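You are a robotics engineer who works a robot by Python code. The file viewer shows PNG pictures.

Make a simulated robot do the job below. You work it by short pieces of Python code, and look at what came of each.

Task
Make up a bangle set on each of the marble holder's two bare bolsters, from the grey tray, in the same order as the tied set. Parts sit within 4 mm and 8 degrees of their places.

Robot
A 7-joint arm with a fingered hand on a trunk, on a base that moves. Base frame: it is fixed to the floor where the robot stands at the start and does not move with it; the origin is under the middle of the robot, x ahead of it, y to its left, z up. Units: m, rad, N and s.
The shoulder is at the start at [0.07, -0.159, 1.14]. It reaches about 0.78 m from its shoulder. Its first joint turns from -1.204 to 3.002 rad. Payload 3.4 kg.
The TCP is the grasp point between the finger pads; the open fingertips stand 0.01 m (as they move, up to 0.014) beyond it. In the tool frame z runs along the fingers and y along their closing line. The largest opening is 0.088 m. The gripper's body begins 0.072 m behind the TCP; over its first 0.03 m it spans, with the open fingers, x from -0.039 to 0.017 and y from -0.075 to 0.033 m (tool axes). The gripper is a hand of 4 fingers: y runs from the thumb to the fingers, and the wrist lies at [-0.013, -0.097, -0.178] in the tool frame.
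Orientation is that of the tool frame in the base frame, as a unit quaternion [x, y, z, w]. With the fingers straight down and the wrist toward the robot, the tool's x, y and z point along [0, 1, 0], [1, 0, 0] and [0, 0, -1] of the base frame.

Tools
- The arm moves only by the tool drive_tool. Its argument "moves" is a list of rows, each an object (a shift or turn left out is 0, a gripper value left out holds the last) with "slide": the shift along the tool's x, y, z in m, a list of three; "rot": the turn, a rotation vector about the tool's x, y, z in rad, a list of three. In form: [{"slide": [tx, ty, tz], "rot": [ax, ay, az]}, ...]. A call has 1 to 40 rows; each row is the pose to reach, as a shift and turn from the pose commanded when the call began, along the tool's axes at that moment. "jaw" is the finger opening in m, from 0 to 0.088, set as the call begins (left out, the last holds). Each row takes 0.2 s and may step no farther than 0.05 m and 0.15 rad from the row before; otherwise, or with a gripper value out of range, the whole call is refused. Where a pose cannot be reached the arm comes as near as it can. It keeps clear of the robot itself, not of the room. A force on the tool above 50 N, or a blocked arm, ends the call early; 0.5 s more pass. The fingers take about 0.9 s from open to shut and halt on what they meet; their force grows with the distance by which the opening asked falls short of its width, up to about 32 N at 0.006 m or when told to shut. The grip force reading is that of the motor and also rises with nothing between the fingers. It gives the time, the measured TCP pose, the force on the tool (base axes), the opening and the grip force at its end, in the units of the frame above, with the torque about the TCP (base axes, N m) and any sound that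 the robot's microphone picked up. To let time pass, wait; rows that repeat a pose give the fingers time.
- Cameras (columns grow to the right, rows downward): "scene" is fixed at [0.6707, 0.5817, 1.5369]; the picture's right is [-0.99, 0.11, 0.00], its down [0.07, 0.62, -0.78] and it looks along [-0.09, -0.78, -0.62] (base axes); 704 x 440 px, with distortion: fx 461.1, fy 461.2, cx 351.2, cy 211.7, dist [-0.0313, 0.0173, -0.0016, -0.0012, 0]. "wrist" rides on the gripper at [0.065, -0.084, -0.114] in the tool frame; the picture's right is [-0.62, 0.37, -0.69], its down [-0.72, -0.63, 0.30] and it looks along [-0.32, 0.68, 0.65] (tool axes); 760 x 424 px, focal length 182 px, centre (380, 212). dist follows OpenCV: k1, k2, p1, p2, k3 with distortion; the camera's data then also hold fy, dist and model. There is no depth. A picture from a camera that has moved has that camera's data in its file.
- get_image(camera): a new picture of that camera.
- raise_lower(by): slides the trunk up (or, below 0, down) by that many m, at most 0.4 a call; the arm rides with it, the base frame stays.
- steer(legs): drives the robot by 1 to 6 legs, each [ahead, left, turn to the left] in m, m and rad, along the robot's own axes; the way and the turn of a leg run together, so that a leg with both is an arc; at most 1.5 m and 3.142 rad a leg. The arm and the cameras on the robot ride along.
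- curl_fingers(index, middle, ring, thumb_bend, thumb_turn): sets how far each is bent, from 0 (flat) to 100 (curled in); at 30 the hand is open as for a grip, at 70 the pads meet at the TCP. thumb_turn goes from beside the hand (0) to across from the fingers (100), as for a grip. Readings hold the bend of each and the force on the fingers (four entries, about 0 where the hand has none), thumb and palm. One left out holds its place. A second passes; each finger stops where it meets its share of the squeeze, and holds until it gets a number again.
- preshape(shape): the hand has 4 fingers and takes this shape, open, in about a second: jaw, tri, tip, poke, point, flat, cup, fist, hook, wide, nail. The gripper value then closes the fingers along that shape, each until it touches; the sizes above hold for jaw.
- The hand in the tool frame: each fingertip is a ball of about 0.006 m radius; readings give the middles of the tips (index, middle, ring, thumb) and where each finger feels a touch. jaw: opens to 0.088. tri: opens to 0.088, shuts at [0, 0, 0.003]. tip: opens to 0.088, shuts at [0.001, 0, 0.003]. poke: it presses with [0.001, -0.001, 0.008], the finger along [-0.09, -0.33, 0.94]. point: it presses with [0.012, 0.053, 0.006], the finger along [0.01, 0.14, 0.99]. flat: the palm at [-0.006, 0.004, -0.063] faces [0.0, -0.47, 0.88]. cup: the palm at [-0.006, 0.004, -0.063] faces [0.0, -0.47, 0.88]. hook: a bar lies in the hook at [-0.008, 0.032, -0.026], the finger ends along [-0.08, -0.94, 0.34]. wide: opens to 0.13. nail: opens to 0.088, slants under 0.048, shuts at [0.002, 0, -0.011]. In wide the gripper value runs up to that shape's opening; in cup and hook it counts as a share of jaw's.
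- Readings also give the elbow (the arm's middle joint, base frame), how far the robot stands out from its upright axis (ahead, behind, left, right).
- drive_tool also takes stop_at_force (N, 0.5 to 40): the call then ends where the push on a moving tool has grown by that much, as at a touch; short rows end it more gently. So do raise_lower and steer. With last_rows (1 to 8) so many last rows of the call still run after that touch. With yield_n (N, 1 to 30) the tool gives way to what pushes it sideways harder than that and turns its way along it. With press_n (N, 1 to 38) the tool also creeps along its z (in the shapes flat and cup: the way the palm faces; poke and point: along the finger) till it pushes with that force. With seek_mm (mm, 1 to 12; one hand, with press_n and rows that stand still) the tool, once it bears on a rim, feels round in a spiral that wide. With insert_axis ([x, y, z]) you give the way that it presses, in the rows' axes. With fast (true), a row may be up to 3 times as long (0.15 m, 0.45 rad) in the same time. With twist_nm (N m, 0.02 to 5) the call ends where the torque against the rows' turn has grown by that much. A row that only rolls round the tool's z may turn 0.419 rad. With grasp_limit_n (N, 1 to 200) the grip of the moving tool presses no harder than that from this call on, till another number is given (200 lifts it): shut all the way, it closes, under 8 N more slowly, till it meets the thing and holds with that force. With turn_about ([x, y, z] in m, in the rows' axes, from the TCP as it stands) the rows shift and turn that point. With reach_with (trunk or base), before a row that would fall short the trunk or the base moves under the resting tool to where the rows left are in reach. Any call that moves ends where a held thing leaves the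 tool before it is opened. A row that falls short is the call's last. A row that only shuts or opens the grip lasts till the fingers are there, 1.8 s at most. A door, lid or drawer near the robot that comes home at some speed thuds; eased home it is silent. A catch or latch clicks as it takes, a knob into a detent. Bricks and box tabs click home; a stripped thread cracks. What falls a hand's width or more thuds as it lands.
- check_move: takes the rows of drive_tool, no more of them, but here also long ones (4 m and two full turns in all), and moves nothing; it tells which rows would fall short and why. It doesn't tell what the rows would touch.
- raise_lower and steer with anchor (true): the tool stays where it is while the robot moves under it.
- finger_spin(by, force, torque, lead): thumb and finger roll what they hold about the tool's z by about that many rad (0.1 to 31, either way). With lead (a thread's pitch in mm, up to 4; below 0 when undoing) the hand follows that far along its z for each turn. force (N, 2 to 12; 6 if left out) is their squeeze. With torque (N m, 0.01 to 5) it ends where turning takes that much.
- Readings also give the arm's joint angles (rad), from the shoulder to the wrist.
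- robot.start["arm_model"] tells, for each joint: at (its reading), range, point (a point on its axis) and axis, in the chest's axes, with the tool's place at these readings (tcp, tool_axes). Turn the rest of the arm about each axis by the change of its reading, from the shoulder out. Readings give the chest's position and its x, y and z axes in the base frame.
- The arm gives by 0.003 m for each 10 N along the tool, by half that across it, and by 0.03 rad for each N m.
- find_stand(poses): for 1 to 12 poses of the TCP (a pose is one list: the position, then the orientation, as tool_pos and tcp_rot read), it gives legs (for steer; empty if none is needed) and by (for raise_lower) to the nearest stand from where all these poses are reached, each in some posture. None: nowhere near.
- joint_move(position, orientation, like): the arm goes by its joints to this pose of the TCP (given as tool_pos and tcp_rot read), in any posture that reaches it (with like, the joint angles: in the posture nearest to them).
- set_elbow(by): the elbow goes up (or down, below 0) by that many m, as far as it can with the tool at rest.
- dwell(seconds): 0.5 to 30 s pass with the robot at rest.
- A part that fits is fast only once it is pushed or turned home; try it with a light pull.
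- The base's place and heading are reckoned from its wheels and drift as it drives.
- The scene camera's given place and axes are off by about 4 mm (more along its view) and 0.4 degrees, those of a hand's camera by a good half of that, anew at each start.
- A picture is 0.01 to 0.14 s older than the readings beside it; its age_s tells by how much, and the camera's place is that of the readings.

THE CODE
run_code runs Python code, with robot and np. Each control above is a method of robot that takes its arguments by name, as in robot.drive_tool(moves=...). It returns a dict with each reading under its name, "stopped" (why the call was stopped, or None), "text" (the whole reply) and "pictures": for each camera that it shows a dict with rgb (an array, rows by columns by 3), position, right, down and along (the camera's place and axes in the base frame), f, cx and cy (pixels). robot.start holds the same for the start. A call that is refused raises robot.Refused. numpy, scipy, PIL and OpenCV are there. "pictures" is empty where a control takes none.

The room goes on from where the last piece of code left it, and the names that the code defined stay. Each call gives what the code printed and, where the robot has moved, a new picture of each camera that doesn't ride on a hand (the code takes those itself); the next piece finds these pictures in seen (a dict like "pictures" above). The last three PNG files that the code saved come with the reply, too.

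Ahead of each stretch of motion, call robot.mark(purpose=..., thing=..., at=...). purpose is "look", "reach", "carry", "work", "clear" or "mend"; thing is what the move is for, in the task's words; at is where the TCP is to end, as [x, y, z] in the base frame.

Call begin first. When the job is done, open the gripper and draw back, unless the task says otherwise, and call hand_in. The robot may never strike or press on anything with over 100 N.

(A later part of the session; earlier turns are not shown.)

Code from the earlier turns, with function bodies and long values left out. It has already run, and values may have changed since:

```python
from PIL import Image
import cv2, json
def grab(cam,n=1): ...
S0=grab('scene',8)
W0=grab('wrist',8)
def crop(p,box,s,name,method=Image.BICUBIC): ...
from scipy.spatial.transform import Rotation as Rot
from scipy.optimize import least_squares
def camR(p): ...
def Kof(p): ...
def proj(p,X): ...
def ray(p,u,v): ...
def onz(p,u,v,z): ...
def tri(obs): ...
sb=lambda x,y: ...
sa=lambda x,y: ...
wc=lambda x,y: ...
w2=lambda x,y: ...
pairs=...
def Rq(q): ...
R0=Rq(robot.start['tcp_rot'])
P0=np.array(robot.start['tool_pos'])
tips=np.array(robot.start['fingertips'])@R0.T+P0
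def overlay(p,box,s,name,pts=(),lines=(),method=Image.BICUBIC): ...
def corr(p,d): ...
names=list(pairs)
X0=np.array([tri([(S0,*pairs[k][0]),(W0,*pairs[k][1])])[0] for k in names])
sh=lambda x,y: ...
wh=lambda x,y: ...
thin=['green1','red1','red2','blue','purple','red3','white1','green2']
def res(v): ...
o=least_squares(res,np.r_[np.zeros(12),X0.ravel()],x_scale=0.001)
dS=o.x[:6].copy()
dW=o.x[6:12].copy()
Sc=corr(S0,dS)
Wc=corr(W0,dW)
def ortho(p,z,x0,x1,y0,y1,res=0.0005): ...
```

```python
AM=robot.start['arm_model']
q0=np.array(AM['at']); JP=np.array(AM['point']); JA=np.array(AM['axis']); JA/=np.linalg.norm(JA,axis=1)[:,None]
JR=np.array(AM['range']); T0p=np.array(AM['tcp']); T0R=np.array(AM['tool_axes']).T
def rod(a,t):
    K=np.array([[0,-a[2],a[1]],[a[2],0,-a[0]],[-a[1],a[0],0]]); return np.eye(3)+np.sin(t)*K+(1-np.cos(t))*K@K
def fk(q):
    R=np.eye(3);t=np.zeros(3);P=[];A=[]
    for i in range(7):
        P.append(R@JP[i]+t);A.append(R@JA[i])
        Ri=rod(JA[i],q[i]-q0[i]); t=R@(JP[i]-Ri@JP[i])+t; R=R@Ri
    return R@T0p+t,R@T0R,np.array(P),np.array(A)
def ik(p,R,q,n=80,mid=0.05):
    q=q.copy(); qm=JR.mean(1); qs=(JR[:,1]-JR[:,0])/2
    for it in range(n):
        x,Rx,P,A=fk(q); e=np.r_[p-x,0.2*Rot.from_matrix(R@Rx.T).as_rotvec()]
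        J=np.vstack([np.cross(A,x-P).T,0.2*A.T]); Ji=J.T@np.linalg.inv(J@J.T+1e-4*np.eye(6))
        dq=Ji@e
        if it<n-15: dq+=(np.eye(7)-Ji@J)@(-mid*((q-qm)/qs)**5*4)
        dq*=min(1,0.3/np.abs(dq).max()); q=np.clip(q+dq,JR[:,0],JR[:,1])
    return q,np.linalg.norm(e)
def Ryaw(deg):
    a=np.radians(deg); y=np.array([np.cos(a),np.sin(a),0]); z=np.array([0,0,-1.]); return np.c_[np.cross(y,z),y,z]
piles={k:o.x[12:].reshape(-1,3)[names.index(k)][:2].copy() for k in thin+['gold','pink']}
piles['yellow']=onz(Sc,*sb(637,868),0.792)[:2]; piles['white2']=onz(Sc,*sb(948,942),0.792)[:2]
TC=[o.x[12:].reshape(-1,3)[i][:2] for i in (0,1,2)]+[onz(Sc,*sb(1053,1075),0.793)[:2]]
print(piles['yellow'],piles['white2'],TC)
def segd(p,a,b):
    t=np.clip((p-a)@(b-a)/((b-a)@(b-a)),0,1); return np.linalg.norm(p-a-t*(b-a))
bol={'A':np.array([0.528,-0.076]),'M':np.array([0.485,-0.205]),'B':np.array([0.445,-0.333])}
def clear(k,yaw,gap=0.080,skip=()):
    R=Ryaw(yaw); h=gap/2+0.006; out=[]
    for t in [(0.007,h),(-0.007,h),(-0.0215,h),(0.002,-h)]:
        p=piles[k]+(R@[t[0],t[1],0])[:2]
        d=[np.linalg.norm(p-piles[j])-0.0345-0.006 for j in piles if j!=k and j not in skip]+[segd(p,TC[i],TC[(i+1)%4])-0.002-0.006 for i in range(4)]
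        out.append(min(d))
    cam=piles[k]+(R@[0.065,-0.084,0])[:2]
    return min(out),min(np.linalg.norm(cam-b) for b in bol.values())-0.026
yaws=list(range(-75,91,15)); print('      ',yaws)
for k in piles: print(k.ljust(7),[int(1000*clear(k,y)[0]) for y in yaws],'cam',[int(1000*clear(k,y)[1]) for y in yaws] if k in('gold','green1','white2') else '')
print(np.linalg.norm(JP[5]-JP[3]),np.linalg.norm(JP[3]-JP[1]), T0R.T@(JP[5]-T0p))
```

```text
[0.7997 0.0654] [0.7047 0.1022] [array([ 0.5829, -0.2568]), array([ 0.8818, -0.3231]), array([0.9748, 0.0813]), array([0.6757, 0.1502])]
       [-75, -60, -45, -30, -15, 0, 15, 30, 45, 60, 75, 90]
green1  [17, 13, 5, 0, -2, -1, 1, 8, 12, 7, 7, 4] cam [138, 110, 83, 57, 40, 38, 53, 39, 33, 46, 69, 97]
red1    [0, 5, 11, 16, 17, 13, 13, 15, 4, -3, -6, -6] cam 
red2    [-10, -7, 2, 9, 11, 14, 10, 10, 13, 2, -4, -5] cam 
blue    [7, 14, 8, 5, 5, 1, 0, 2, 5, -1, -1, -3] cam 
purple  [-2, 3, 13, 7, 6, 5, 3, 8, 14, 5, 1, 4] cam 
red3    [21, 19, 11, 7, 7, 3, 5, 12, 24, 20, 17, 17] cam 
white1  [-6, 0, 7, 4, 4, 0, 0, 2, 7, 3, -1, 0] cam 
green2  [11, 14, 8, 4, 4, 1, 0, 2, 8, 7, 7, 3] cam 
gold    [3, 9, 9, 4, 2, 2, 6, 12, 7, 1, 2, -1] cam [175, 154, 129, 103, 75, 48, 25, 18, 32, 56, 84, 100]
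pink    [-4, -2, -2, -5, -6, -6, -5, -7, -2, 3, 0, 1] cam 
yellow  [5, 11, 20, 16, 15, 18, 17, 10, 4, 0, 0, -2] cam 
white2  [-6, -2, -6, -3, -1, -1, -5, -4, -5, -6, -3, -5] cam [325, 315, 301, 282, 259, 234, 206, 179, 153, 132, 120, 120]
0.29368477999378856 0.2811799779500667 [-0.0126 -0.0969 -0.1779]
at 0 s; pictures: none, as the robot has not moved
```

```python
YAW=dict(green1=-55,red1=-35,red2=-25,red3=-55,white1=-45,green2=-55,gold=-52,yellow=-45,white2=-58,pink=-50)
qs0=np.array([0.5,0.8,0.5,1.2,0,0,0.])
def solve(p,R,base,seeds):
    best=None
    for s in seeds:
        q,e=ik(np.array(p)-base,R,s)
        m=np.minimum(q-JR[:,0],JR[:,1]-q).min()
        sc=(e>0.001)*10+e*100-m
        if best is None or sc<best[0]: best=(sc,q,e,m)
    return best[1:]
seeds=[q0,np.array([1.8,1.2,1.2,1.2,-1.5,-1.,-0.2])]
for base in [(0.24,0.22,1.14),(0.25,0.24,1.10),(0.22,0.2,1.06)]:
    base=np.array(base); print('base',base)
    for k in ['green2','pink','white1','gold','white2','green1']:
        q,e,m=solve([*piles[k],0.795],Ryaw(YAW[k]),base,seeds); print('  ',k,q.round(2),round(e,4),round(m,2),(fk(q)[2][3]+base).round(2))
    for k,ys in [('A',(-20,10,40)),('B',(-45,-13))]:
        for y in ys:
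            for z in (0.86,0.945):
                q,e,m=solve([*bol[k],z],Ryaw(y),base,seeds); print('  ',k,y,z,q.round(2),round(e,4),round(m,2),(fk(q)[2][3]+base).round(2))
print('leg',onz(Wc,*w2(65,85),0),onz(Wc,*w2(412,543),0))
sq=lambda c,z:np.array([[c[0]+a*.235,c[1]+b*.235,z] for a,b in [(1,1),(1,-1),(-1,-1),(-1,1),(1,1)]])
print(proj(Wc,sq((.24,.22),0)),proj(Sc,sq((.24,.22),0)))
Image.fromarray(ortho(Wc,0.0,-0.3,1.0,-0.7,0.9,0.002)).save('a.png')
Image.fromarray(ortho(Sc,0.0,-0.3,1.0,-0.7,0.9,0.002)).save('b.png')
```

```text
base [0.24 0.22 1.14]
   green2 [ 1.55  0.16  0.69  0.72 -1.61 -0.98  1.75] 0.0 0.56 [0.59 0.04 1.11]
   pink [ 1.58  0.68  0.49  0.7  -1.32 -0.52  1.11] 0.0 0.66 [ 0.54 -0.1   1.12]
   white1 [ 1.69  0.46  0.57  1.04 -1.75 -0.72  1.68] 0.0 0.86 [ 0.57 -0.05  1.15]
   gold [ 1.77  1.22  0.75  2.02 -2.49 -1.2   2.08] 0.0 0.37 [ 0.43 -0.19  1.14]
   white2 [ 1.74  0.42  0.8   1.85 -2.04 -1.38  2.59] 0.0 0.41 [ 0.57 -0.03  1.17]
   green1 [ 1.67  1.5   0.89  1.94 -2.53 -1.08  1.83] 0.0 0.33 [ 0.35 -0.21  1.13]
   A -20 0.86 [ 1.66  2.17  0.96  2.51 -2.67 -1.01  1.12] 0.0628 0.0 [ 0.17 -0.18  1.11]
   A -20 0.945 [ 1.52  2.28  1.5   2.51 -2.18 -1.09  0.99] 0.1126 0.0 [ 0.15 -0.17  1.15]
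   A 10 0.86 [ 1.52  2.19  1.13  2.51 -2.15 -0.64  0.31] 0.0 0.01 [ 0.17 -0.18  1.14]
   A 10 0.945 [ 1.6   2.3   1.47  2.51 -1.75 -0.9   0.16] 0.036 0.0 [ 0.15 -0.16  1.13]
   A 40 0.86 [ 1.53  2.11  1.19  2.33 -1.43 -0.71 -0.69] 0.0 0.19 [ 0.19 -0.19  1.13]
   A 40 0.945 [ 1.68  2.2   1.43  2.4  -1.31 -1.03 -0.59] 0.0 0.11 [ 0.17 -0.18  1.12]
   B -45 0.86 [ 1.23  2.33  1.31  2.   -2.12 -0.48  0.85] 0.0 0.24 [ 0.15 -0.16  1.19]
   B -45 0.945 [ 1.36  2.46  1.55  2.07 -1.82 -0.78  0.55] 0.0 0.11 [ 0.12 -0.13  1.18]
   B -13 0.86 [ 1.27  2.3   1.29  1.79 -1.01 -0.47 -0.69] 0.0 0.26 [ 0.15 -0.16  1.18]
   B -13 0.945 [ 1.5   2.42  1.52  1.85 -1.27 -0.86 -0.46] 0.0 0.14 [ 0.12 -0.14  1.15]
base [0.25 0.24 1.1 ]
   green2 [ 1.71  0.27  0.66  0.96 -1.63 -1.    1.8 ] 0.0 0.67 [0.6  0.03 1.12]
   pink [ 1.73  0.77  0.46  0.82 -1.36 -0.56  1.08] 0.0 0.78 [ 0.53 -0.1   1.11]
   white1 [ 1.81  0.58  0.58  1.18 -1.79 -0.77  1.65] 0.0 0.98 [ 0.56 -0.06  1.14]
   gold [ 2.14  1.31  0.48  2.1  -2.43 -1.2   1.97] 0.0 0.41 [ 0.4  -0.18  1.12]
   white2 [ 1.89  0.51  0.77  1.99 -2.   -1.39  2.57] 0.0 0.43 [ 0.57 -0.04  1.16]
   green1 [ 1.66  1.65  1.06  2.   -2.47 -1.14  1.64] 0.0 0.4 [ 0.32 -0.2   1.09]
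   A -20 0.86 [ 1.47  2.29  1.3   2.51 -2.4  -0.93  1.  ] 0.0824 0.0 [ 0.16 -0.14  1.11]
   A -20 0.945 [ 1.67  2.35  1.63  2.51 -1.92 -1.21  0.78] 0.0859 0.0 [ 0.14 -0.14  1.08]
   A 10 0.86 [ 1.4   2.3   1.38  2.51 -1.83 -0.65  0.1 ] 0.0034 0.0 [ 0.16 -0.14  1.12]
   A 10 0.945 [ 1.75  2.35  1.58  2.51 -1.55 -1.1   0.03] 0.0147 0.0 [ 0.15 -0.14  1.07]
   A 40 0.86 [ 1.54  2.21  1.34  2.33 -1.29 -0.86 -0.77] 0.0 0.18 [ 0.17 -0.16  1.1 ]
   A 40 0.945 [ 1.75  2.24  1.56  2.35 -1.2  -1.2  -0.62] 0.0 0.16 [ 0.17 -0.15  1.07]
   B -45 0.86 [ 1.12  2.38  1.45  1.96 -1.82 -0.47  0.61] 0.0 0.18 [ 0.15 -0.13  1.18]
   B -45 0.945 [ 1.61  2.46  1.63  1.98 -1.78 -1.06  0.36] 0.0 0.11 [ 0.12 -0.12  1.09]
   B -13 0.86 [ 1.36  2.36  1.39  1.74 -1.06 -0.67 -0.67] 0.0 0.21 [ 0.14 -0.13  1.13]
   B -13 0.945 [ 1.68  2.4   1.63  1.76 -1.35 -1.13 -0.46] 0.0 0.16 [ 0.13 -0.13  1.08]
base [0.22 0.2  1.06]
   green2 [ 1.67  0.12  0.75  0.68 -1.54 -1.11  1.62] 0.0 0.53 [0.57 0.03 1.07]
   pink [ 1.8   0.7   0.52  0.83 -1.41 -0.69  1.12] 0.0 0.79 [ 0.51 -0.13  1.09]
   white1 [ 1.83  0.46  0.64  1.06 -1.66 -0.87  1.54] 0.0 0.86 [ 0.55 -0.07  1.1 ]
   gold [ 2.02  1.21  0.75  2.09 -2.29 -1.33  1.96] 0.0 0.42 [ 0.41 -0.21  1.09]
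   white2 [ 2.03  0.31  0.74  1.86 -1.75 -1.31  2.5 ] 0.0 0.5 [ 0.54 -0.02  1.16]
   green1 [ 1.81  1.54  1.03  2.04 -2.37 -1.3   1.67] 0.0 0.47 [ 0.33 -0.24  1.05]
   A -20 0.86 [ 1.58  2.1   1.43  2.51 -2.27 -1.2   1.13] 0.1037 0.0 [ 0.17 -0.21  1.06]
   A -20 0.945 [ 1.81  2.01  1.71  2.51 -1.84 -1.48  1.02] 0.0694 0.0 [ 0.2  -0.22  1.04]
   A 10 0.86 [ 1.67  2.17  1.39  2.51 -1.88 -0.95  0.32] 0.0391 0.0 [ 0.16 -0.2   1.04]
   A 10 0.945 [ 1.9   2.1   1.63  2.51 -1.57 -1.28  0.32] 0.0217 0.0 [ 0.18 -0.21  1.02]
   A 40 0.86 [ 1.75  2.1   1.35  2.41 -1.41 -1.   -0.46] 0.0 0.1 [ 0.18 -0.21  1.03]
   A 40 0.945 [ 1.89  2.05  1.59  2.39 -1.23 -1.27 -0.34] 0.0 0.13 [ 0.19 -0.22  1.03]
   B -45 0.86 [ 1.38  2.42  1.54  2.13 -1.92 -0.82  0.68] 0.0 0.14 [ 0.1  -0.16  1.1 ]
   B -45 0.945 [ 1.7   2.39  1.75  2.11 -1.82 -1.28  0.51] 0.0 0.17 [ 0.11 -0.17  1.04]
   B -13 0.86 [ 1.48  2.4   1.51  1.93 -1.34 -0.81 -0.34] 0.0 0.16 [ 0.1  -0.17  1.08]
   B -13 0.945 [ 1.76  2.37  1.73  1.91 -1.45 -1.26 -0.24] 0.0 0.2 [ 0.11 -0.17  1.03]
leg [0.6699 0.6852 0.    ] [ 0.3596 -0.4205  0.    ]
[[  21.0539  103.5671]
 [ 149.3072  196.0674]
 [ -54.5574  290.1801]
 [-380.0297  155.617 ]
 [  21.0539  103.5671]] [[420.6725 672.9379]
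 [386.2369 467.1624]
 [527.647  448.7151]
 [605.6074 641.3446]
 [420.6725 672.9379]]
at 0 s; pictures: a.png, b.png
```

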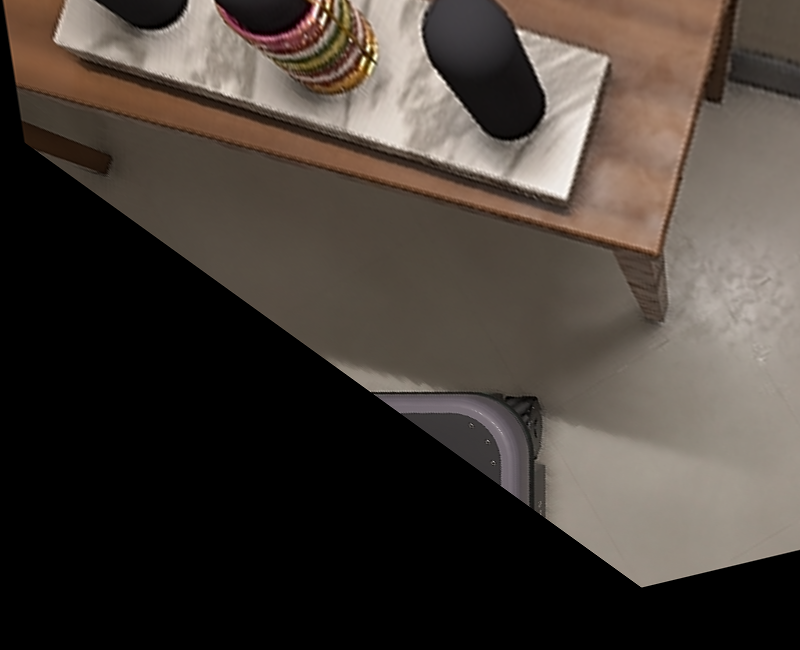

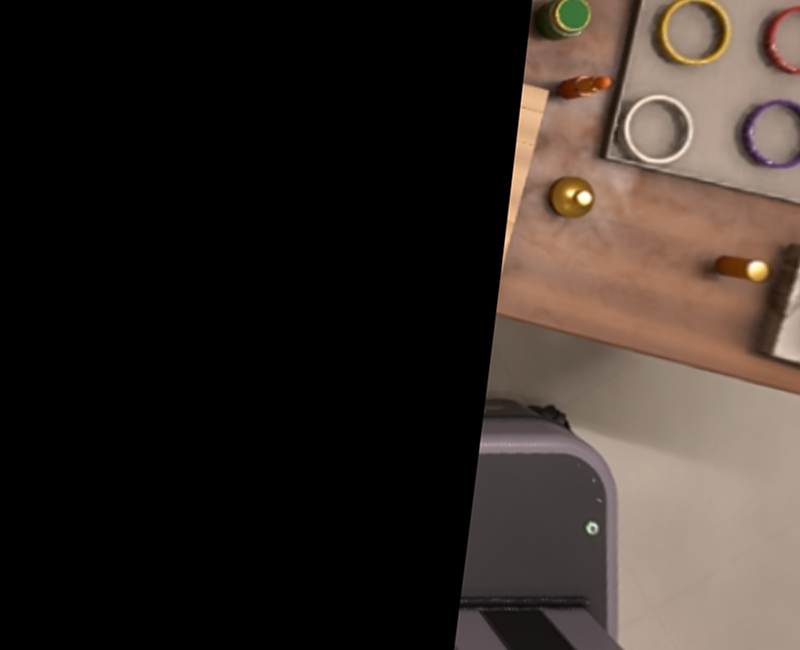

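```python
def Rz(a): return Rot.from_euler('z',a,degrees=True).as_matrix()
def solve2(p,R,base,h,seeds):
    return solve(Rz(-h)@(np.array(p)-base),Rz(-h)@R,np.zeros(3),seeds)
for S,h in [((0.305,0.07,1.14),-20),((0.315,0.09,1.12),-25),((0.32,0.11,1.10),-30)]:
    base=np.array(S)-Rz(h)@[0.07,-0.157,0]; print('base',base,h)
    for k in ['green2','pink','gold','white2','green1']:
        q,e,m=solve2([*piles[k],0.795],Ryaw(YAW[k]),base,h,seeds); print('  ',k,q.round(2),round(e,4),round(m,2),(Rz(h)@fk(q)[2][3]+base).round(2))
    for k,ys in [('A',(10,25,45)),('B',(-40,-20))]:
        for y in ys:
            for z in (0.86,0.945):
                q,e,m=solve2([*bol[k],z],Ryaw(y),base,h,seeds); print('  ',k,y,z,q.round(2),round(e,4),round(m,2),(Rz(h)@fk(q)[2][3]+base).round(2))
poses=[[*piles[k],0.793,*Rot.from_matrix(Ryaw(YAW[k])).as_quat()] for k in ['green2','pink','gold','white2','green1']]+[[*bol['A'],z,*Rot.from_matrix(Ryaw(40)).as_quat()] for z in(.86,.945)]+[[*bol['B'],z,*Rot.from_matrix(Ryaw(-25)).as_quat()] for z in(.86,.945)]
print(robot.find_stand(poses=[[float(x) for x in p] for p in poses])['text'])
print([onz(Sc,600,200,z) for z in (0.95,1.0,1.05)])
```

```text
base [0.2929 0.2415 1.14  ] -20
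   green2 [ 1.48 -0.15  0.86  0.66 -1.78 -1.04  1.69] 0.0 0.26 [0.58 0.04 1.1 ]
   pink [ 1.51  0.34  0.65  0.58 -1.36 -0.57  1.01] 0.0 0.55 [ 0.53 -0.09  1.1 ]
   gold [ 1.8   0.79  0.69  1.99 -2.45 -1.11  2.16] 0.0 0.42 [ 0.44 -0.18  1.17]
   white2 [ 1.68  0.13  0.9   1.84 -2.08 -1.41  2.54] 0.0 0.46 [ 0.56 -0.04  1.15]
   green1 [ 1.85  1.03  0.64  1.91 -2.48 -0.97  1.96] 0.0 0.38 [ 0.38 -0.2   1.16]
   A 10 0.86 [ 1.88  1.9   0.85  2.48 -2.08 -0.75  0.18] 0.0 0.04 [ 0.15 -0.16  1.1 ]
   A 10 0.945 [ 1.85  1.94  1.25  2.51 -1.75 -0.98  0.13] 0.0208 0.0 [ 0.15 -0.16  1.11]
   A 25 0.86 [ 1.85  1.86  0.91  2.39 -1.74 -0.73 -0.29] 0.0 0.13 [ 0.16 -0.17  1.11]
   A 25 0.945 [ 1.8   1.9   1.3   2.47 -1.5  -0.96 -0.26] 0.0 0.05 [ 0.15 -0.17  1.12]
   A 45 0.86 [ 1.91  1.77  0.88  2.26 -1.39 -0.83 -0.81] 0.0 0.25 [ 0.19 -0.18  1.11]
   A 45 0.945 [ 1.83  1.81  1.28  2.33 -1.24 -1.06 -0.71] 0.0 0.18 [ 0.18 -0.18  1.12]
   B -40 0.86 [ 1.54  2.03  1.25  1.94 -1.97 -0.64  0.46] 0.0 0.54 [ 0.12 -0.14  1.13]
   B -40 0.945 [ 1.65  2.1   1.47  2.01 -1.82 -0.93  0.33] 0.0 0.47 [ 0.11 -0.13  1.13]
   B -20 0.86 [ 1.57  2.01  1.24  1.81 -1.46 -0.62 -0.31] 0.0 0.56 [ 0.13 -0.15  1.13]
   B -20 0.945 [ 1.7   2.07  1.44  1.87 -1.49 -0.95 -0.24] 0.0 0.49 [ 0.11 -0.14  1.12]
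base [0.3179 0.2619 1.12  ] -25
   green2 [ 1.57 -0.12  0.89  0.87 -1.83 -1.06  1.75] 0.0 0.29 [0.59 0.02 1.1 ]
   pink [ 1.57  0.33  0.66  0.65 -1.38 -0.58  0.98] 0.0 0.62 [ 0.53 -0.09  1.1 ]
   gold [ 1.86  0.8   0.7   2.04 -2.43 -1.09  2.08] 0.0 0.43 [ 0.42 -0.17  1.16]
   white2 [ 1.74  0.14  0.92  1.95 -2.09 -1.43  2.53] 0.0 0.47 [ 0.56 -0.04  1.15]
   green1 [ 1.91  1.03  0.64  1.93 -2.44 -0.95  1.87] 0.0 0.42 [ 0.36 -0.19  1.15]
   A 10 0.86 [ 1.85  1.89  0.97  2.47 -1.9  -0.78  0.02] 0.0 0.05 [ 0.15 -0.13  1.09]
   A 10 0.945 [ 1.9   1.91  1.3   2.51 -1.61 -1.03  0.01] 0.0036 0.0 [ 0.14 -0.13  1.09]
   A 25 0.86 [ 1.86  1.85  0.98  2.37 -1.6  -0.81 -0.42] 0.0 0.14 [ 0.16 -0.14  1.09]
   A 25 0.945 [ 1.85  1.87  1.33  2.42 -1.39 -1.04 -0.36] 0.0 0.09 [ 0.15 -0.14  1.1 ]
   A 45 0.86 [ 1.92  1.75  0.94  2.25 -1.3  -0.92 -0.89] 0.0 0.27 [ 0.18 -0.16  1.1 ]
   A 45 0.945 [ 1.87  1.77  1.31  2.29 -1.16 -1.14 -0.77] 0.0 0.22 [ 0.18 -0.15  1.11]
   B -40 0.86 [ 1.61  1.96  1.28  1.88 -1.85 -0.7   0.3 ] 0.0 0.6 [ 0.13 -0.12  1.11]
   B -40 0.945 [ 1.74  2.    1.47  1.93 -1.75 -1.01  0.22] 0.0 0.56 [ 0.12 -0.11  1.1 ]
   B -20 0.86 [ 1.67  1.94  1.24  1.74 -1.41 -0.73 -0.4 ] 0.0 0.63 [ 0.13 -0.12  1.1 ]
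   B -20 0.945 [ 1.79  1.97  1.44  1.78 -1.45 -1.04 -0.32] 0.0 0.59 [ 0.13 -0.12  1.1 ]
base [0.3379 0.281  1.1   ] -30
   green2 [ 1.63 -0.12  0.93  0.97 -1.85 -1.08  1.75] 0.0 0.28 [0.59 0.02 1.1 ]
   pink [ 1.58  0.28  0.72  0.63 -1.36 -0.61  0.88] 0.0 0.6 [ 0.53 -0.08  1.08]
   gold [ 1.91  0.79  0.71  2.06 -2.39 -1.07  1.99] 0.0 0.46 [ 0.4  -0.15  1.15]
   white2 [ 1.8   0.13  0.94  2.02 -2.08 -1.42  2.5 ] 0.0 0.49 [ 0.55 -0.04  1.15]
   green1 [ 1.96  1.    0.66  1.93 -2.38 -0.92  1.77] 0.0 0.48 [ 0.35 -0.17  1.14]
   A 10 0.86 [ 1.73  1.83  1.16  2.43 -1.73 -0.79 -0.09] 0.0 0.08 [ 0.14 -0.11  1.08]
   A 10 0.945 [ 1.9   1.84  1.37  2.46 -1.48 -1.07 -0.08] 0.0 0.05 [ 0.14 -0.11  1.08]
   A 25 0.86 [ 1.9   1.79  1.03  2.34 -1.47 -0.88 -0.51] 0.0 0.18 [ 0.15 -0.12  1.07]
   A 25 0.945 [ 1.91  1.79  1.36  2.36 -1.29 -1.1  -0.43] 0.0 0.15 [ 0.15 -0.12  1.08]
   A 45 0.86 [ 1.78  1.67  1.15  2.21 -1.19 -0.98 -0.96] 0.0 0.31 [ 0.18 -0.13  1.09]
   A 45 0.945 [ 1.91  1.69  1.33  2.23 -1.08 -1.21 -0.83] 0.0 0.28 [ 0.18 -0.13  1.09]
   B -40 0.86 [ 1.71  1.87  1.27  1.81 -1.76 -0.78  0.18] 0.0 0.7 [ 0.14 -0.1   1.09]
   B -40 0.945 [ 1.83  1.88  1.45  1.83 -1.7  -1.07  0.14] 0.0 0.68 [ 0.13 -0.1   1.08]
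   B -20 0.86 [ 1.75  1.83  1.24  1.66 -1.36 -0.82 -0.46] 0.0 0.73 [ 0.14 -0.11  1.08]
   B -20 0.945 [ 1.86  1.84  1.42  1.68 -1.41 -1.1  -0.37] 0.0 0.72 [ 0.14 -0.11  1.08]
legs: [[0.375, 0.225, 0.0], [0.0, 0.0, 0.262]]
by: 0.0
[array([ 0.0498, -0.1181,  0.95  ]), array([ 0.1027, -0.0582,  1.    ]), array([0.1556, 0.0016, 1.05  ])]
at 0 s; pictures: scene
```

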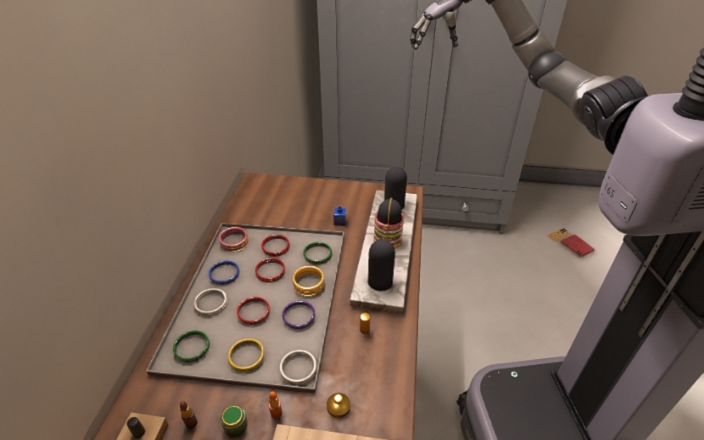

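```python
LOG=[]
def show(r,keys=('stopped','time_s','tool_pos','tcp_rot','contact_force','finger_gap','finger_force','finger forces','joint angles')):
    print({k:r.get(k) for k in keys})
robot.mark(purpose='reach',thing='gold bangle on the grey tray',at=[0.44,-0.337,1.15])
r=robot.steer(legs=[[0.259,0.313,-0.349]]); print(r['text']); last=r
W1=grab('wrist',4); S1=grab('scene',4)
Image.fromarray(W1['rgb']).resize((1520,848),Image.BICUBIC).save('a.png')
```

```text
time_s: 2.6
tool_pos: [0.428, -0.3418, 1.1495]
tcp_rot: [0.822, 0.569, 0.002, -0.001]
contact_force: [0.0, 0.4, 0.0]
torque: [0.01, -0.02, -0.01]
finger_gap: 0.0875
finger_force: 0.0
shape: jaw
bend: [30.0, 30.0, 30.0, 30.0, 97.0]
finger forces: [0.0, 0.0, 0.0, 0.0, 0.0, 0.0]
fingertips: [[0.005, 0.049, 0.002], [-0.0089, 0.0499, 0.0034], [-0.0235, 0.0497, 0.0003], [0.0003, -0.0499, 0.0003]]
joint angles: [2.731, 1.789, 1.34, 1.564, -1.682, -1.843, -0.227]
elbow: [0.2102, -0.1737, 1.1077]
trunk travel left (down, up): [-0.763, 0.077]
robot x, y, heading: [0.3071, 0.2584, -0.358]
stands out: [0.392, 0.26, 0.26, 0.576]
chest position: [0.3027, 0.2574, 1.1411]
chest axes: [[0.9359, -0.3523, 0.0009], [0.3522, 0.9359, 0.0032], [-0.002, -0.0026, 1.0]]
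at 3 s; pictures: scene, a.png
```

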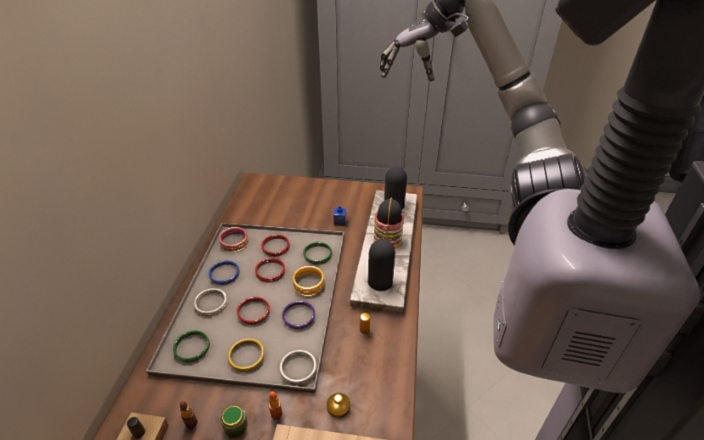

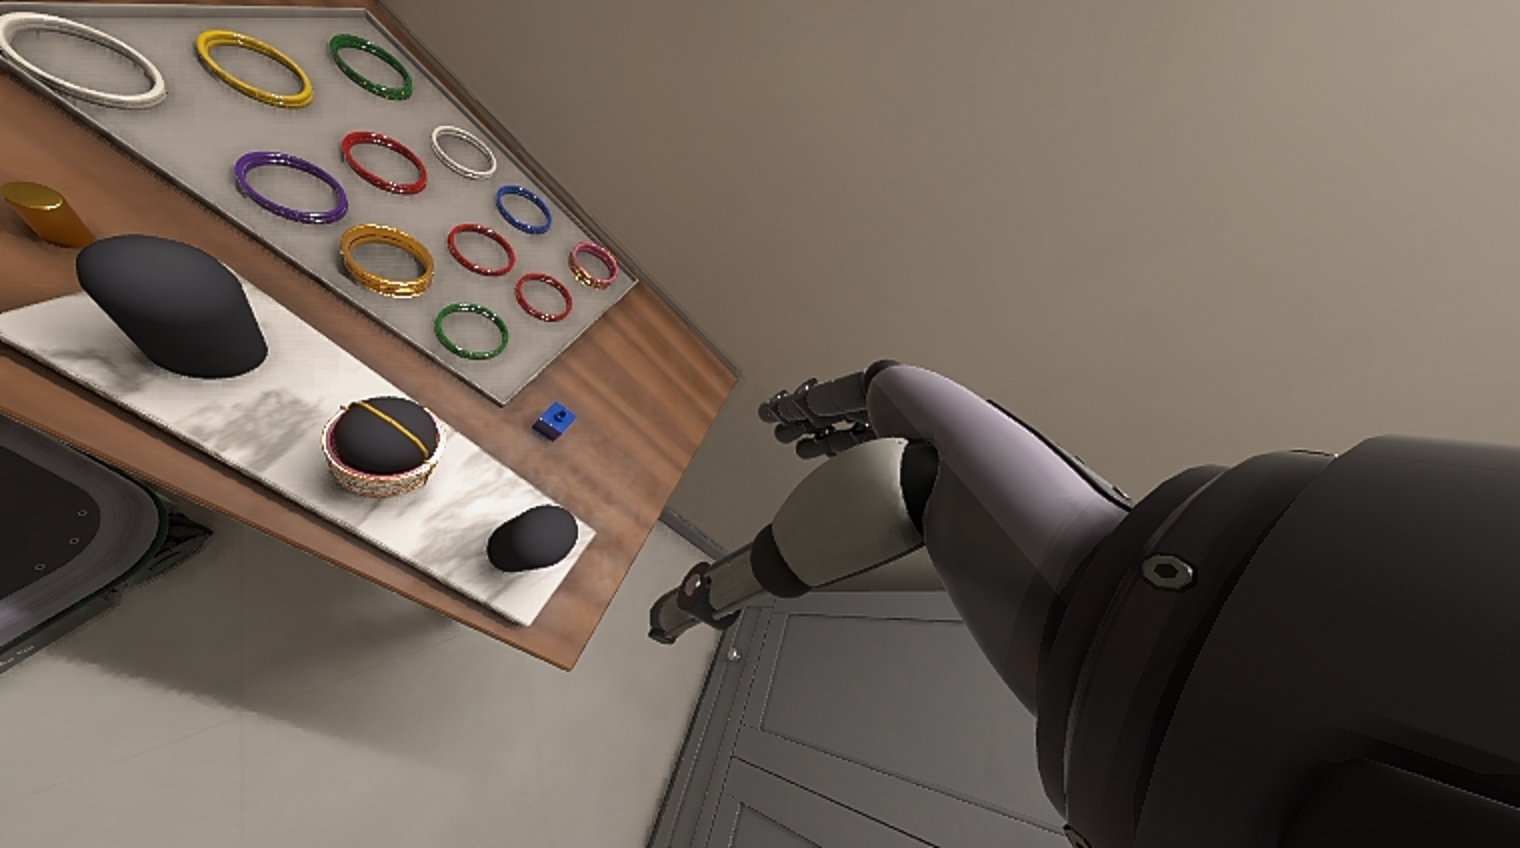

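```python
from scipy.spatial.transform import Slerp
def pose(r=None):
    r=r or last; return np.array(r['tool_pos'],float),Rq(r['tcp_rot'])
def plan(p0,R0_,wps,acc=0.45,wmax=0.62):
    # wps: (pos, R, speed on the leg to it, blend radius at it); returns poses every 0.2 s
    P=[p0]+[np.array(w[0],float) for w in wps]; RR=[R0_]+[w[1] for w in wps]; n=len(wps)
    L=[max(np.linalg.norm(P[i+1]-P[i]),1e-6) for i in range(n)]
    def at(i,t): return P[i]+(P[i+1]-P[i])*t, i+t
    br=[0]+[min(wps[i][3],0.5*L[i] if i>0 else .95*L[i],0.5*L[i+1] if i<n-2 else .95*L[i+1]) for i in range(n-1)]+[0]
    pts=[];us=[];vs=[]
    for i in range(n):
        for t in np.linspace(br[i]/L[i],1-br[i+1]/L[i],60):
            p,u=at(i,t); pts.append(p);us.append(u);vs.append(wps[i][2])
        if i<n-1 and br[i+1]>0:
            a,ua=at(i,1-br[i+1]/L[i]); c,uc=at(i+1,br[i+1]/L[i+1])
            for t in np.linspace(0,1,40)[1:-1]:
                pts.append((1-t)**2*a+2*t*(1-t)*P[i+1]+t*t*c); us.append((1-t)**2*ua+2*t*(1-t)*(i+1)+t*t*uc); vs.append((1-t)*wps[i][2]+t*wps[i+1][2])
    pts=np.array(pts);us=np.clip(np.maximum.accumulate(us),0,n);vs=np.array(vs)
    sl=Slerp(np.arange(n+1),Rot.from_matrix(np.array(RR))); rs=sl(us)
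    ds=np.linalg.norm(np.diff(pts,axis=0),axis=1); da=(rs[1:]*rs[:-1].inv()).magnitude()
    ds=np.maximum(ds,da*vs[1:]/wmax)+1e-9
    v=vs.copy(); v[0]=0.02; v[-1]=0.008
    for i in range(1,len(v)): v[i]=min(v[i],np.sqrt(v[i-1]**2+2*acc*ds[i-1]))
    for i in range(len(v)-2,-1,-1): v[i]=min(v[i],np.sqrt(v[i+1]**2+2*acc*ds[i]))
    T=np.r_[0,np.cumsum(2*ds/(v[1:]+v[:-1]))]; N=max(1,int(np.ceil(T[-1]/0.2))); ts=np.linspace(0,T[-1],N+1)[1:]
    return [(np.array([np.interp(t,T,pts[:,j]) for j in range(3)]),sl(float(np.interp(t,T,us))).as_matrix()) for t in ts]
def rows_of(ps,p0,R0_):
    return [{'slide':[float(x) for x in R0_.T@(p-p0)],'rot':[float(x) for x in Rot.from_matrix(R0_.T@R).as_rotvec()]} for p,R in ps]
def go(wps,check=False,**kw):
    global last
    p0,R0_=pose(); rows=rows_of(plan(p0,R0_,wps),p0,R0_)
    if check: print(len(rows),robot.check_move(moves=rows)['text']); return
    last=robot.drive_tool(moves=rows,**kw); LOG.append({k:v for k,v in last.items() if k!='pictures'})
    p,R=pose(); e=p-np.array(wps[-1][0])
    print('t',last['time_s'],'rows',len(rows),'stop',last['stopped'],'pos',p,'err mm',(e*1000).round(1),'rot err',Rot.from_matrix(R@wps[-1][1].T).as_rotvec().round(4),'F',last['contact_force'],'gap',last['finger_gap'],'ff',last['finger forces'],'elb',last['elbow'],[ (k,last[k]) for k in last if 'sound' in k or 'touch' in k or 'heard' in k])
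    return last
p0,_=pose()
WP=[([0.56,-0.22,1.02],Ryaw(-38),0.22,0.08),([*piles['gold'],0.95],Ryaw(-52),0.22,0.04),([*piles['gold'],0.86],Ryaw(-52),0.12,0)]
go(WP,check=True)
crop(S1,(370,0,490,100),10,'a.png')
overlay(corr(W1,dW),(0,0,340,240),4,'b.png',pts=[np.array([[*v,0.792] for v in list(piles.values())+TC])])
```

```text
15 every row is in reach
fingertips at the last pose, as now bent (base frame): [[0.712, -0.137, 0.859], [0.701, -0.146, 0.858], [0.69, -0.155, 0.861], [0.647, -0.062, 0.859]]
at 3 s; pictures: scene, a.png, b.png
```

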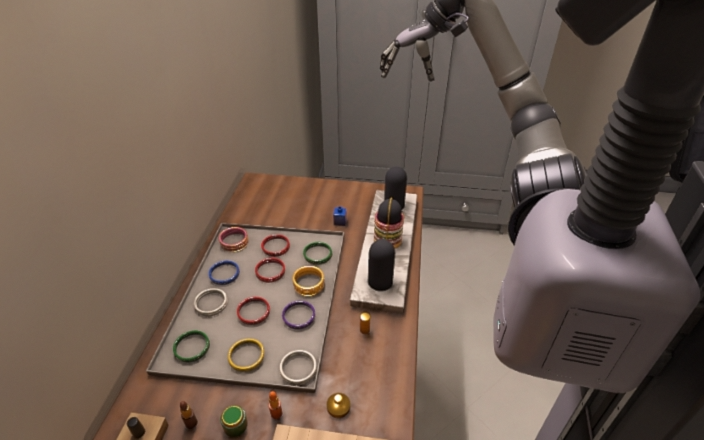

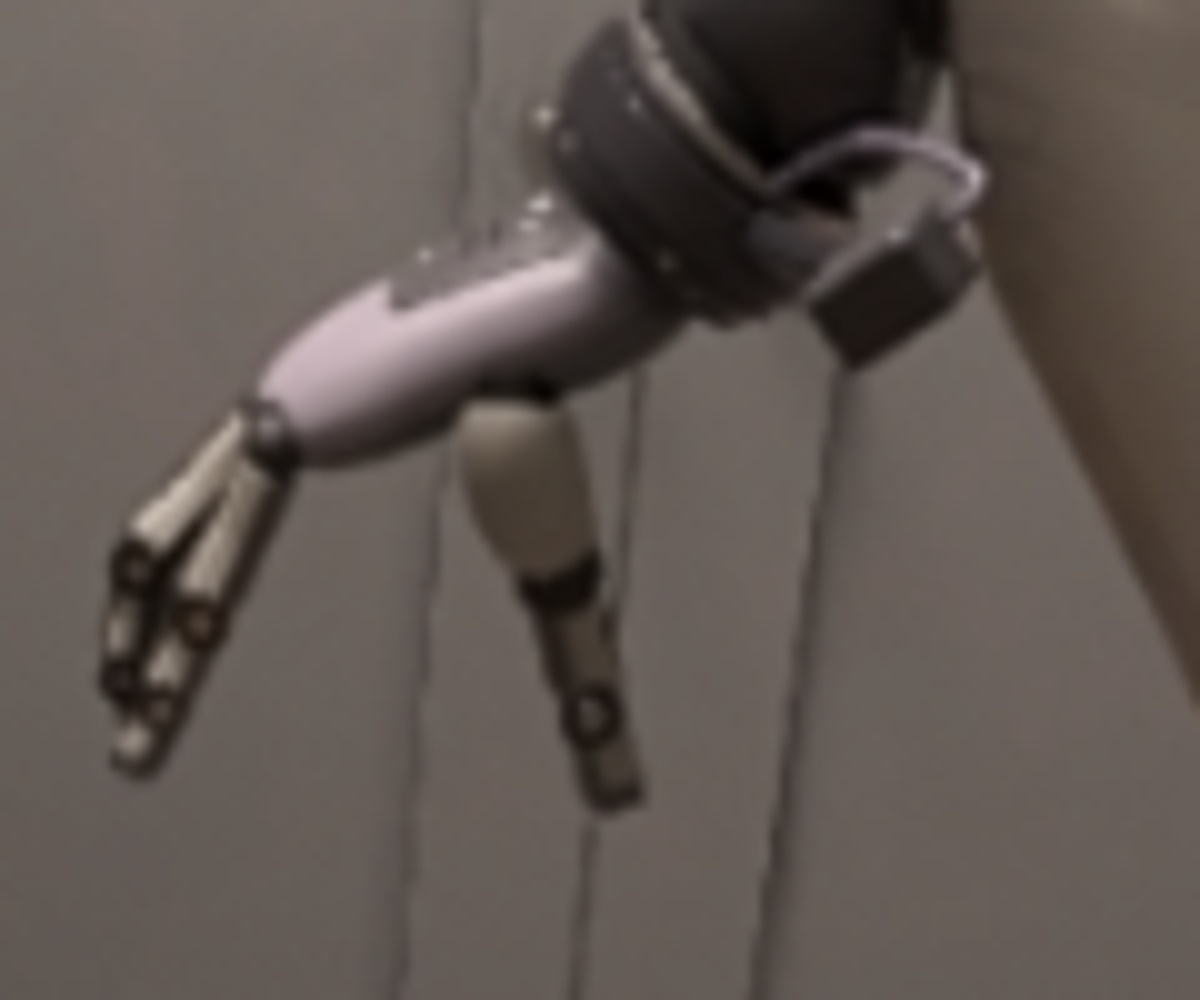

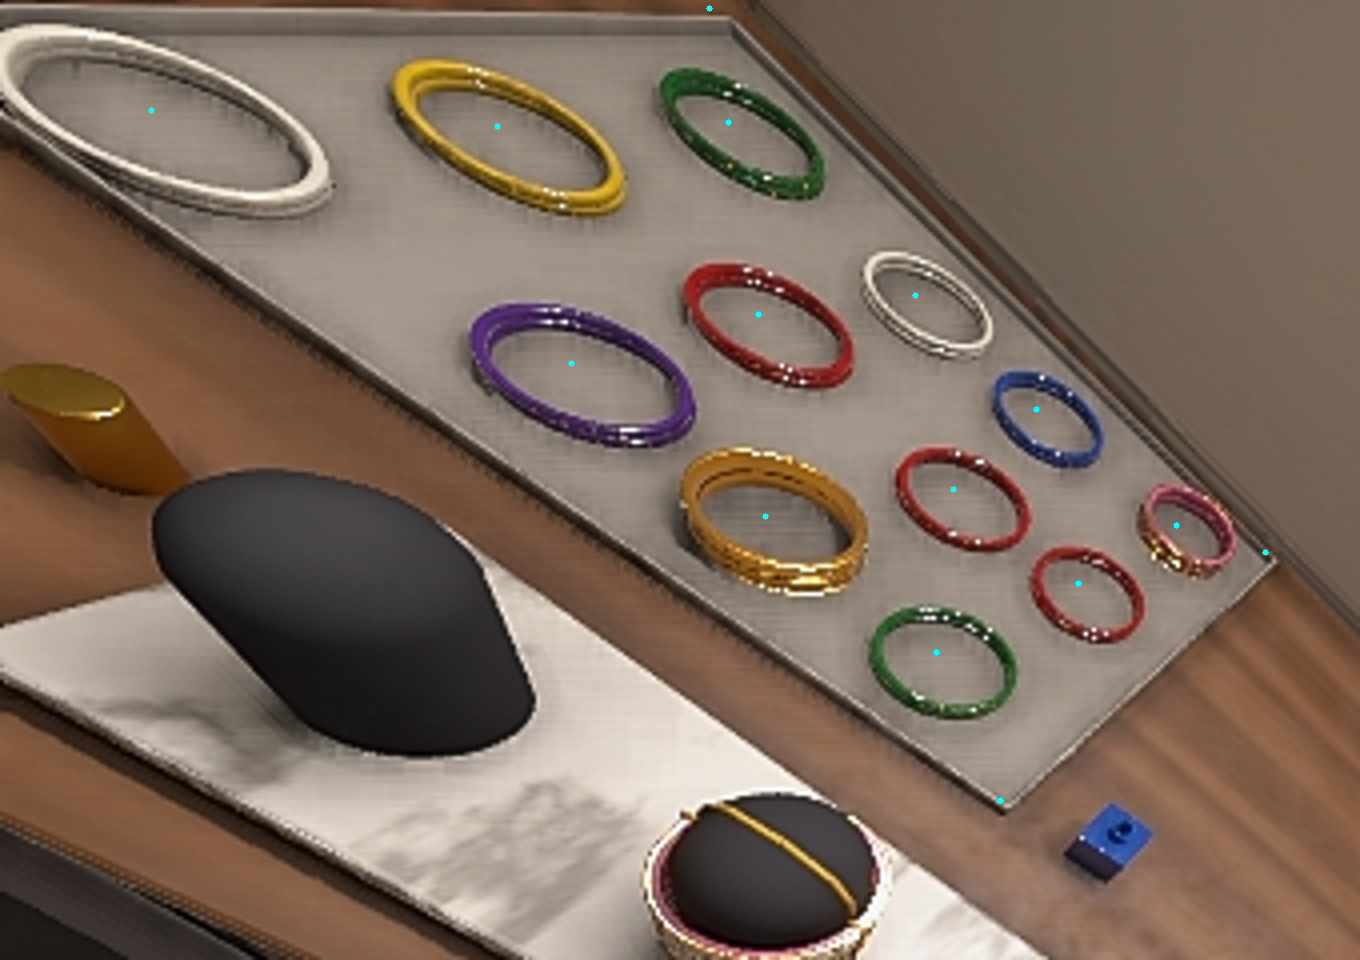

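```python
g=piles['gold']+[0.002,-0.008]
robot.mark(purpose='reach',thing='gold bangle on the grey tray',at=[*g,0.86])
go([([0.56,-0.22,1.02],Ryaw(-38),0.22,0.08),([*g,0.95],Ryaw(-52),0.22,0.04),([*g,0.86],Ryaw(-52),0.12,0)],jaw=0.082)
print(last['text'])
W2=grab('wrist',4); S2=grab('scene',4); L2=last; L1=r
Image.fromarray(W2['rgb']).resize((1520,848),Image.BICUBIC).save('a.png')
crop(S2,(240,150,440,330),6,'b.png')
```

```text
t 6.8 rows 14 stop None pos [ 0.6804 -0.1083  0.8607] err mm [2.8 2.1 0.7] rot err [0.0012 0.0025 0.003 ] F [-0.3, 0.2, 0.5] gap 0.081 ff [0.0, 0.1, 0.0, 0.0, 0.0, 0.0] elb [0.3954, -0.1793, 1.1823] []
time_s: 6.8
tool_pos: [0.6804, -0.1083, 0.8607]
tcp_rot: [0.945, 0.327, -0.001, -0.001]
contact_force: [-0.3, 0.2, 0.5]
torque: [-0.01, 0.03, 0.02]
finger_gap: 0.081
finger_force: 0.1
shape: jaw
bend: [33.0, 33.0, 33.0, 34.0, 98.0]
finger forces: [0.0, 0.1, 0.0, 0.0, 0.0, 0.0]
fingertips: [[0.0054, 0.0457, 0.0032], [-0.0095, 0.0472, 0.003], [-0.0231, 0.0467, -0.0004], [-0.0006, -0.0473, 0.0021]]
joint angles: [1.925, 0.969, 0.792, 2.086, -2.335, -1.183, 1.916]
elbow: [0.3954, -0.1793, 1.1823]
joints allow a turn about the tool's z of: [1.571, -1.047]
trunk travel left (down, up): [-0.763, 0.077]
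robot x, y, heading: [0.3071, 0.2584, -0.358]
stands out: [0.534, 0.26, 0.26, 0.455]
chest position: [0.306, 0.2584, 1.1427]
chest axes: [[0.936, -0.3521, -0.0005], [0.3521, 0.936, 0.0013], [0.0, -0.0014, 1.0]]
at 7 s; pictures: scene, a.png, b.png
```

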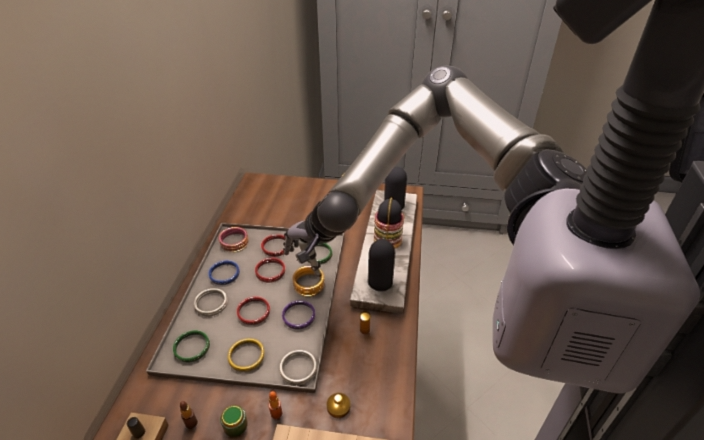

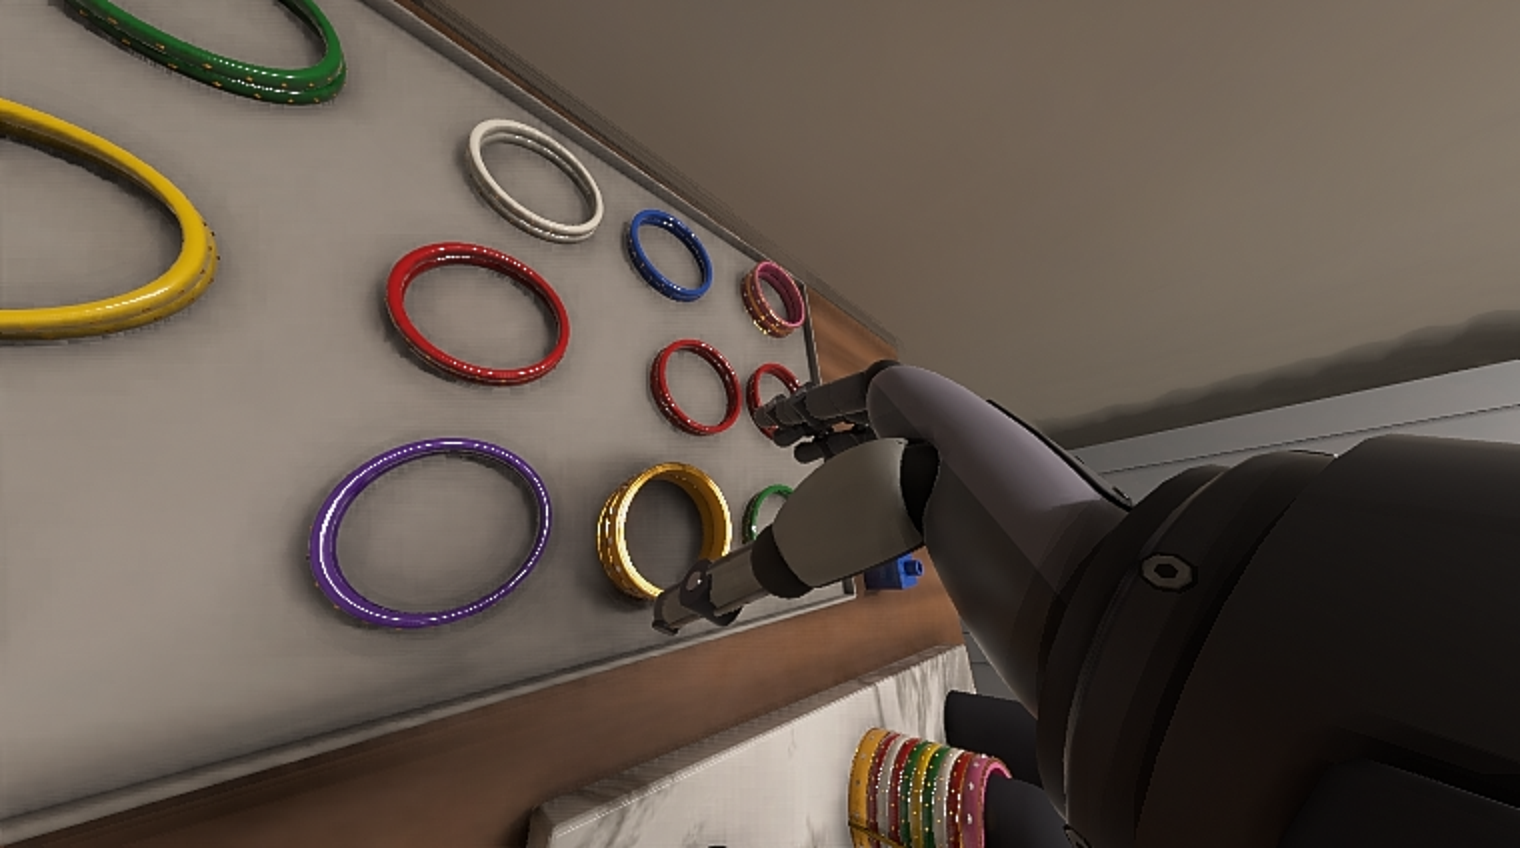

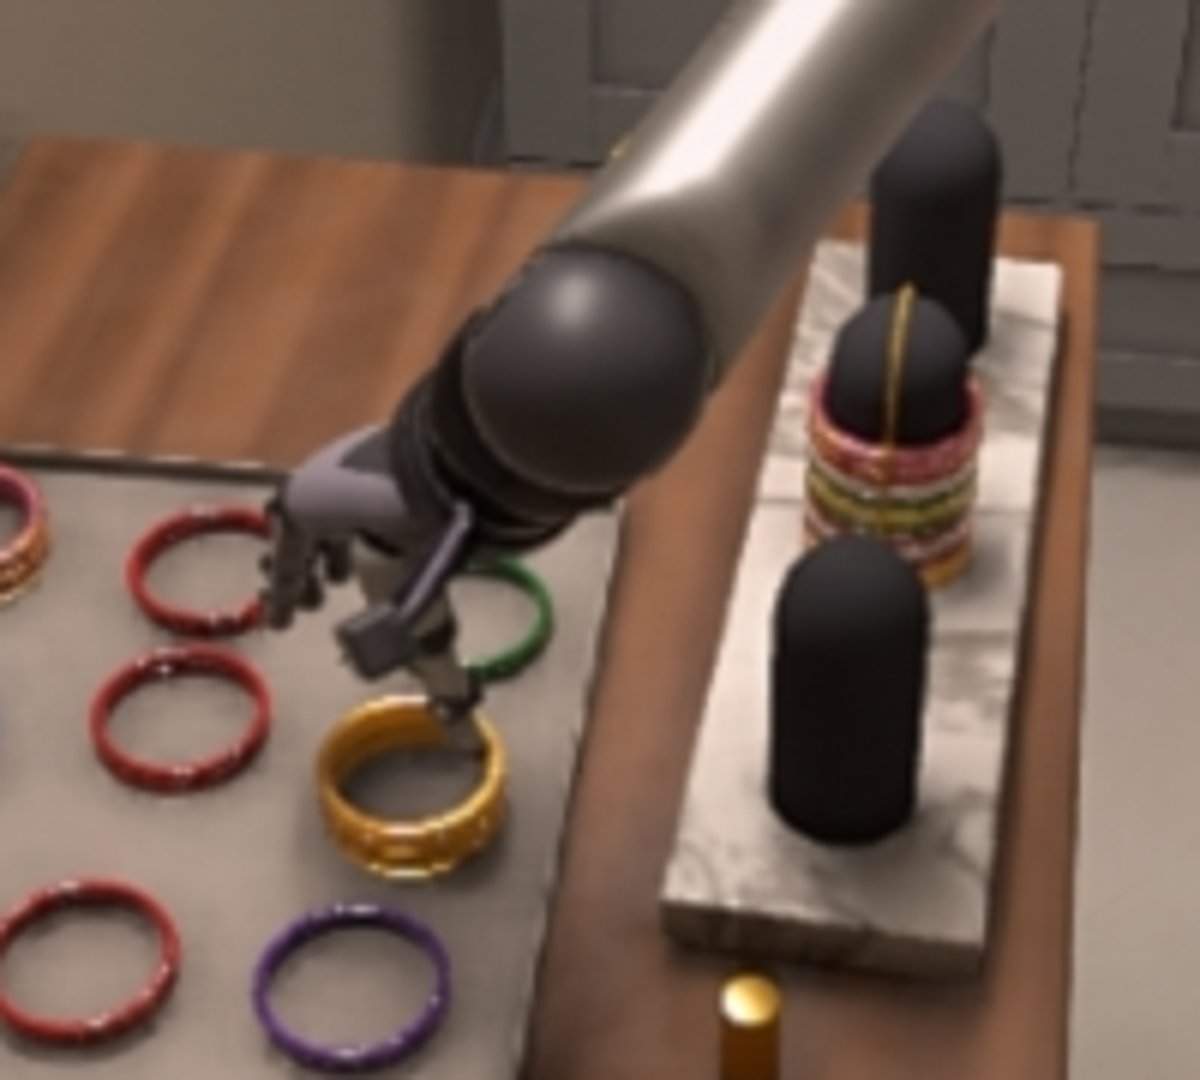

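```python
im=Image.fromarray(W2['rgb']).crop((415,350,520,424)).resize((105*11,74*11),Image.BICUBIC).rotate(90,expand=True); im.save('a.png')
crop(W2,(140,100,400,330),5,'b.png')
crop(W2,(0,0,320,180),5,'c.png')
```

```text
at 7 s; pictures: a.png, b.png, c.png
```

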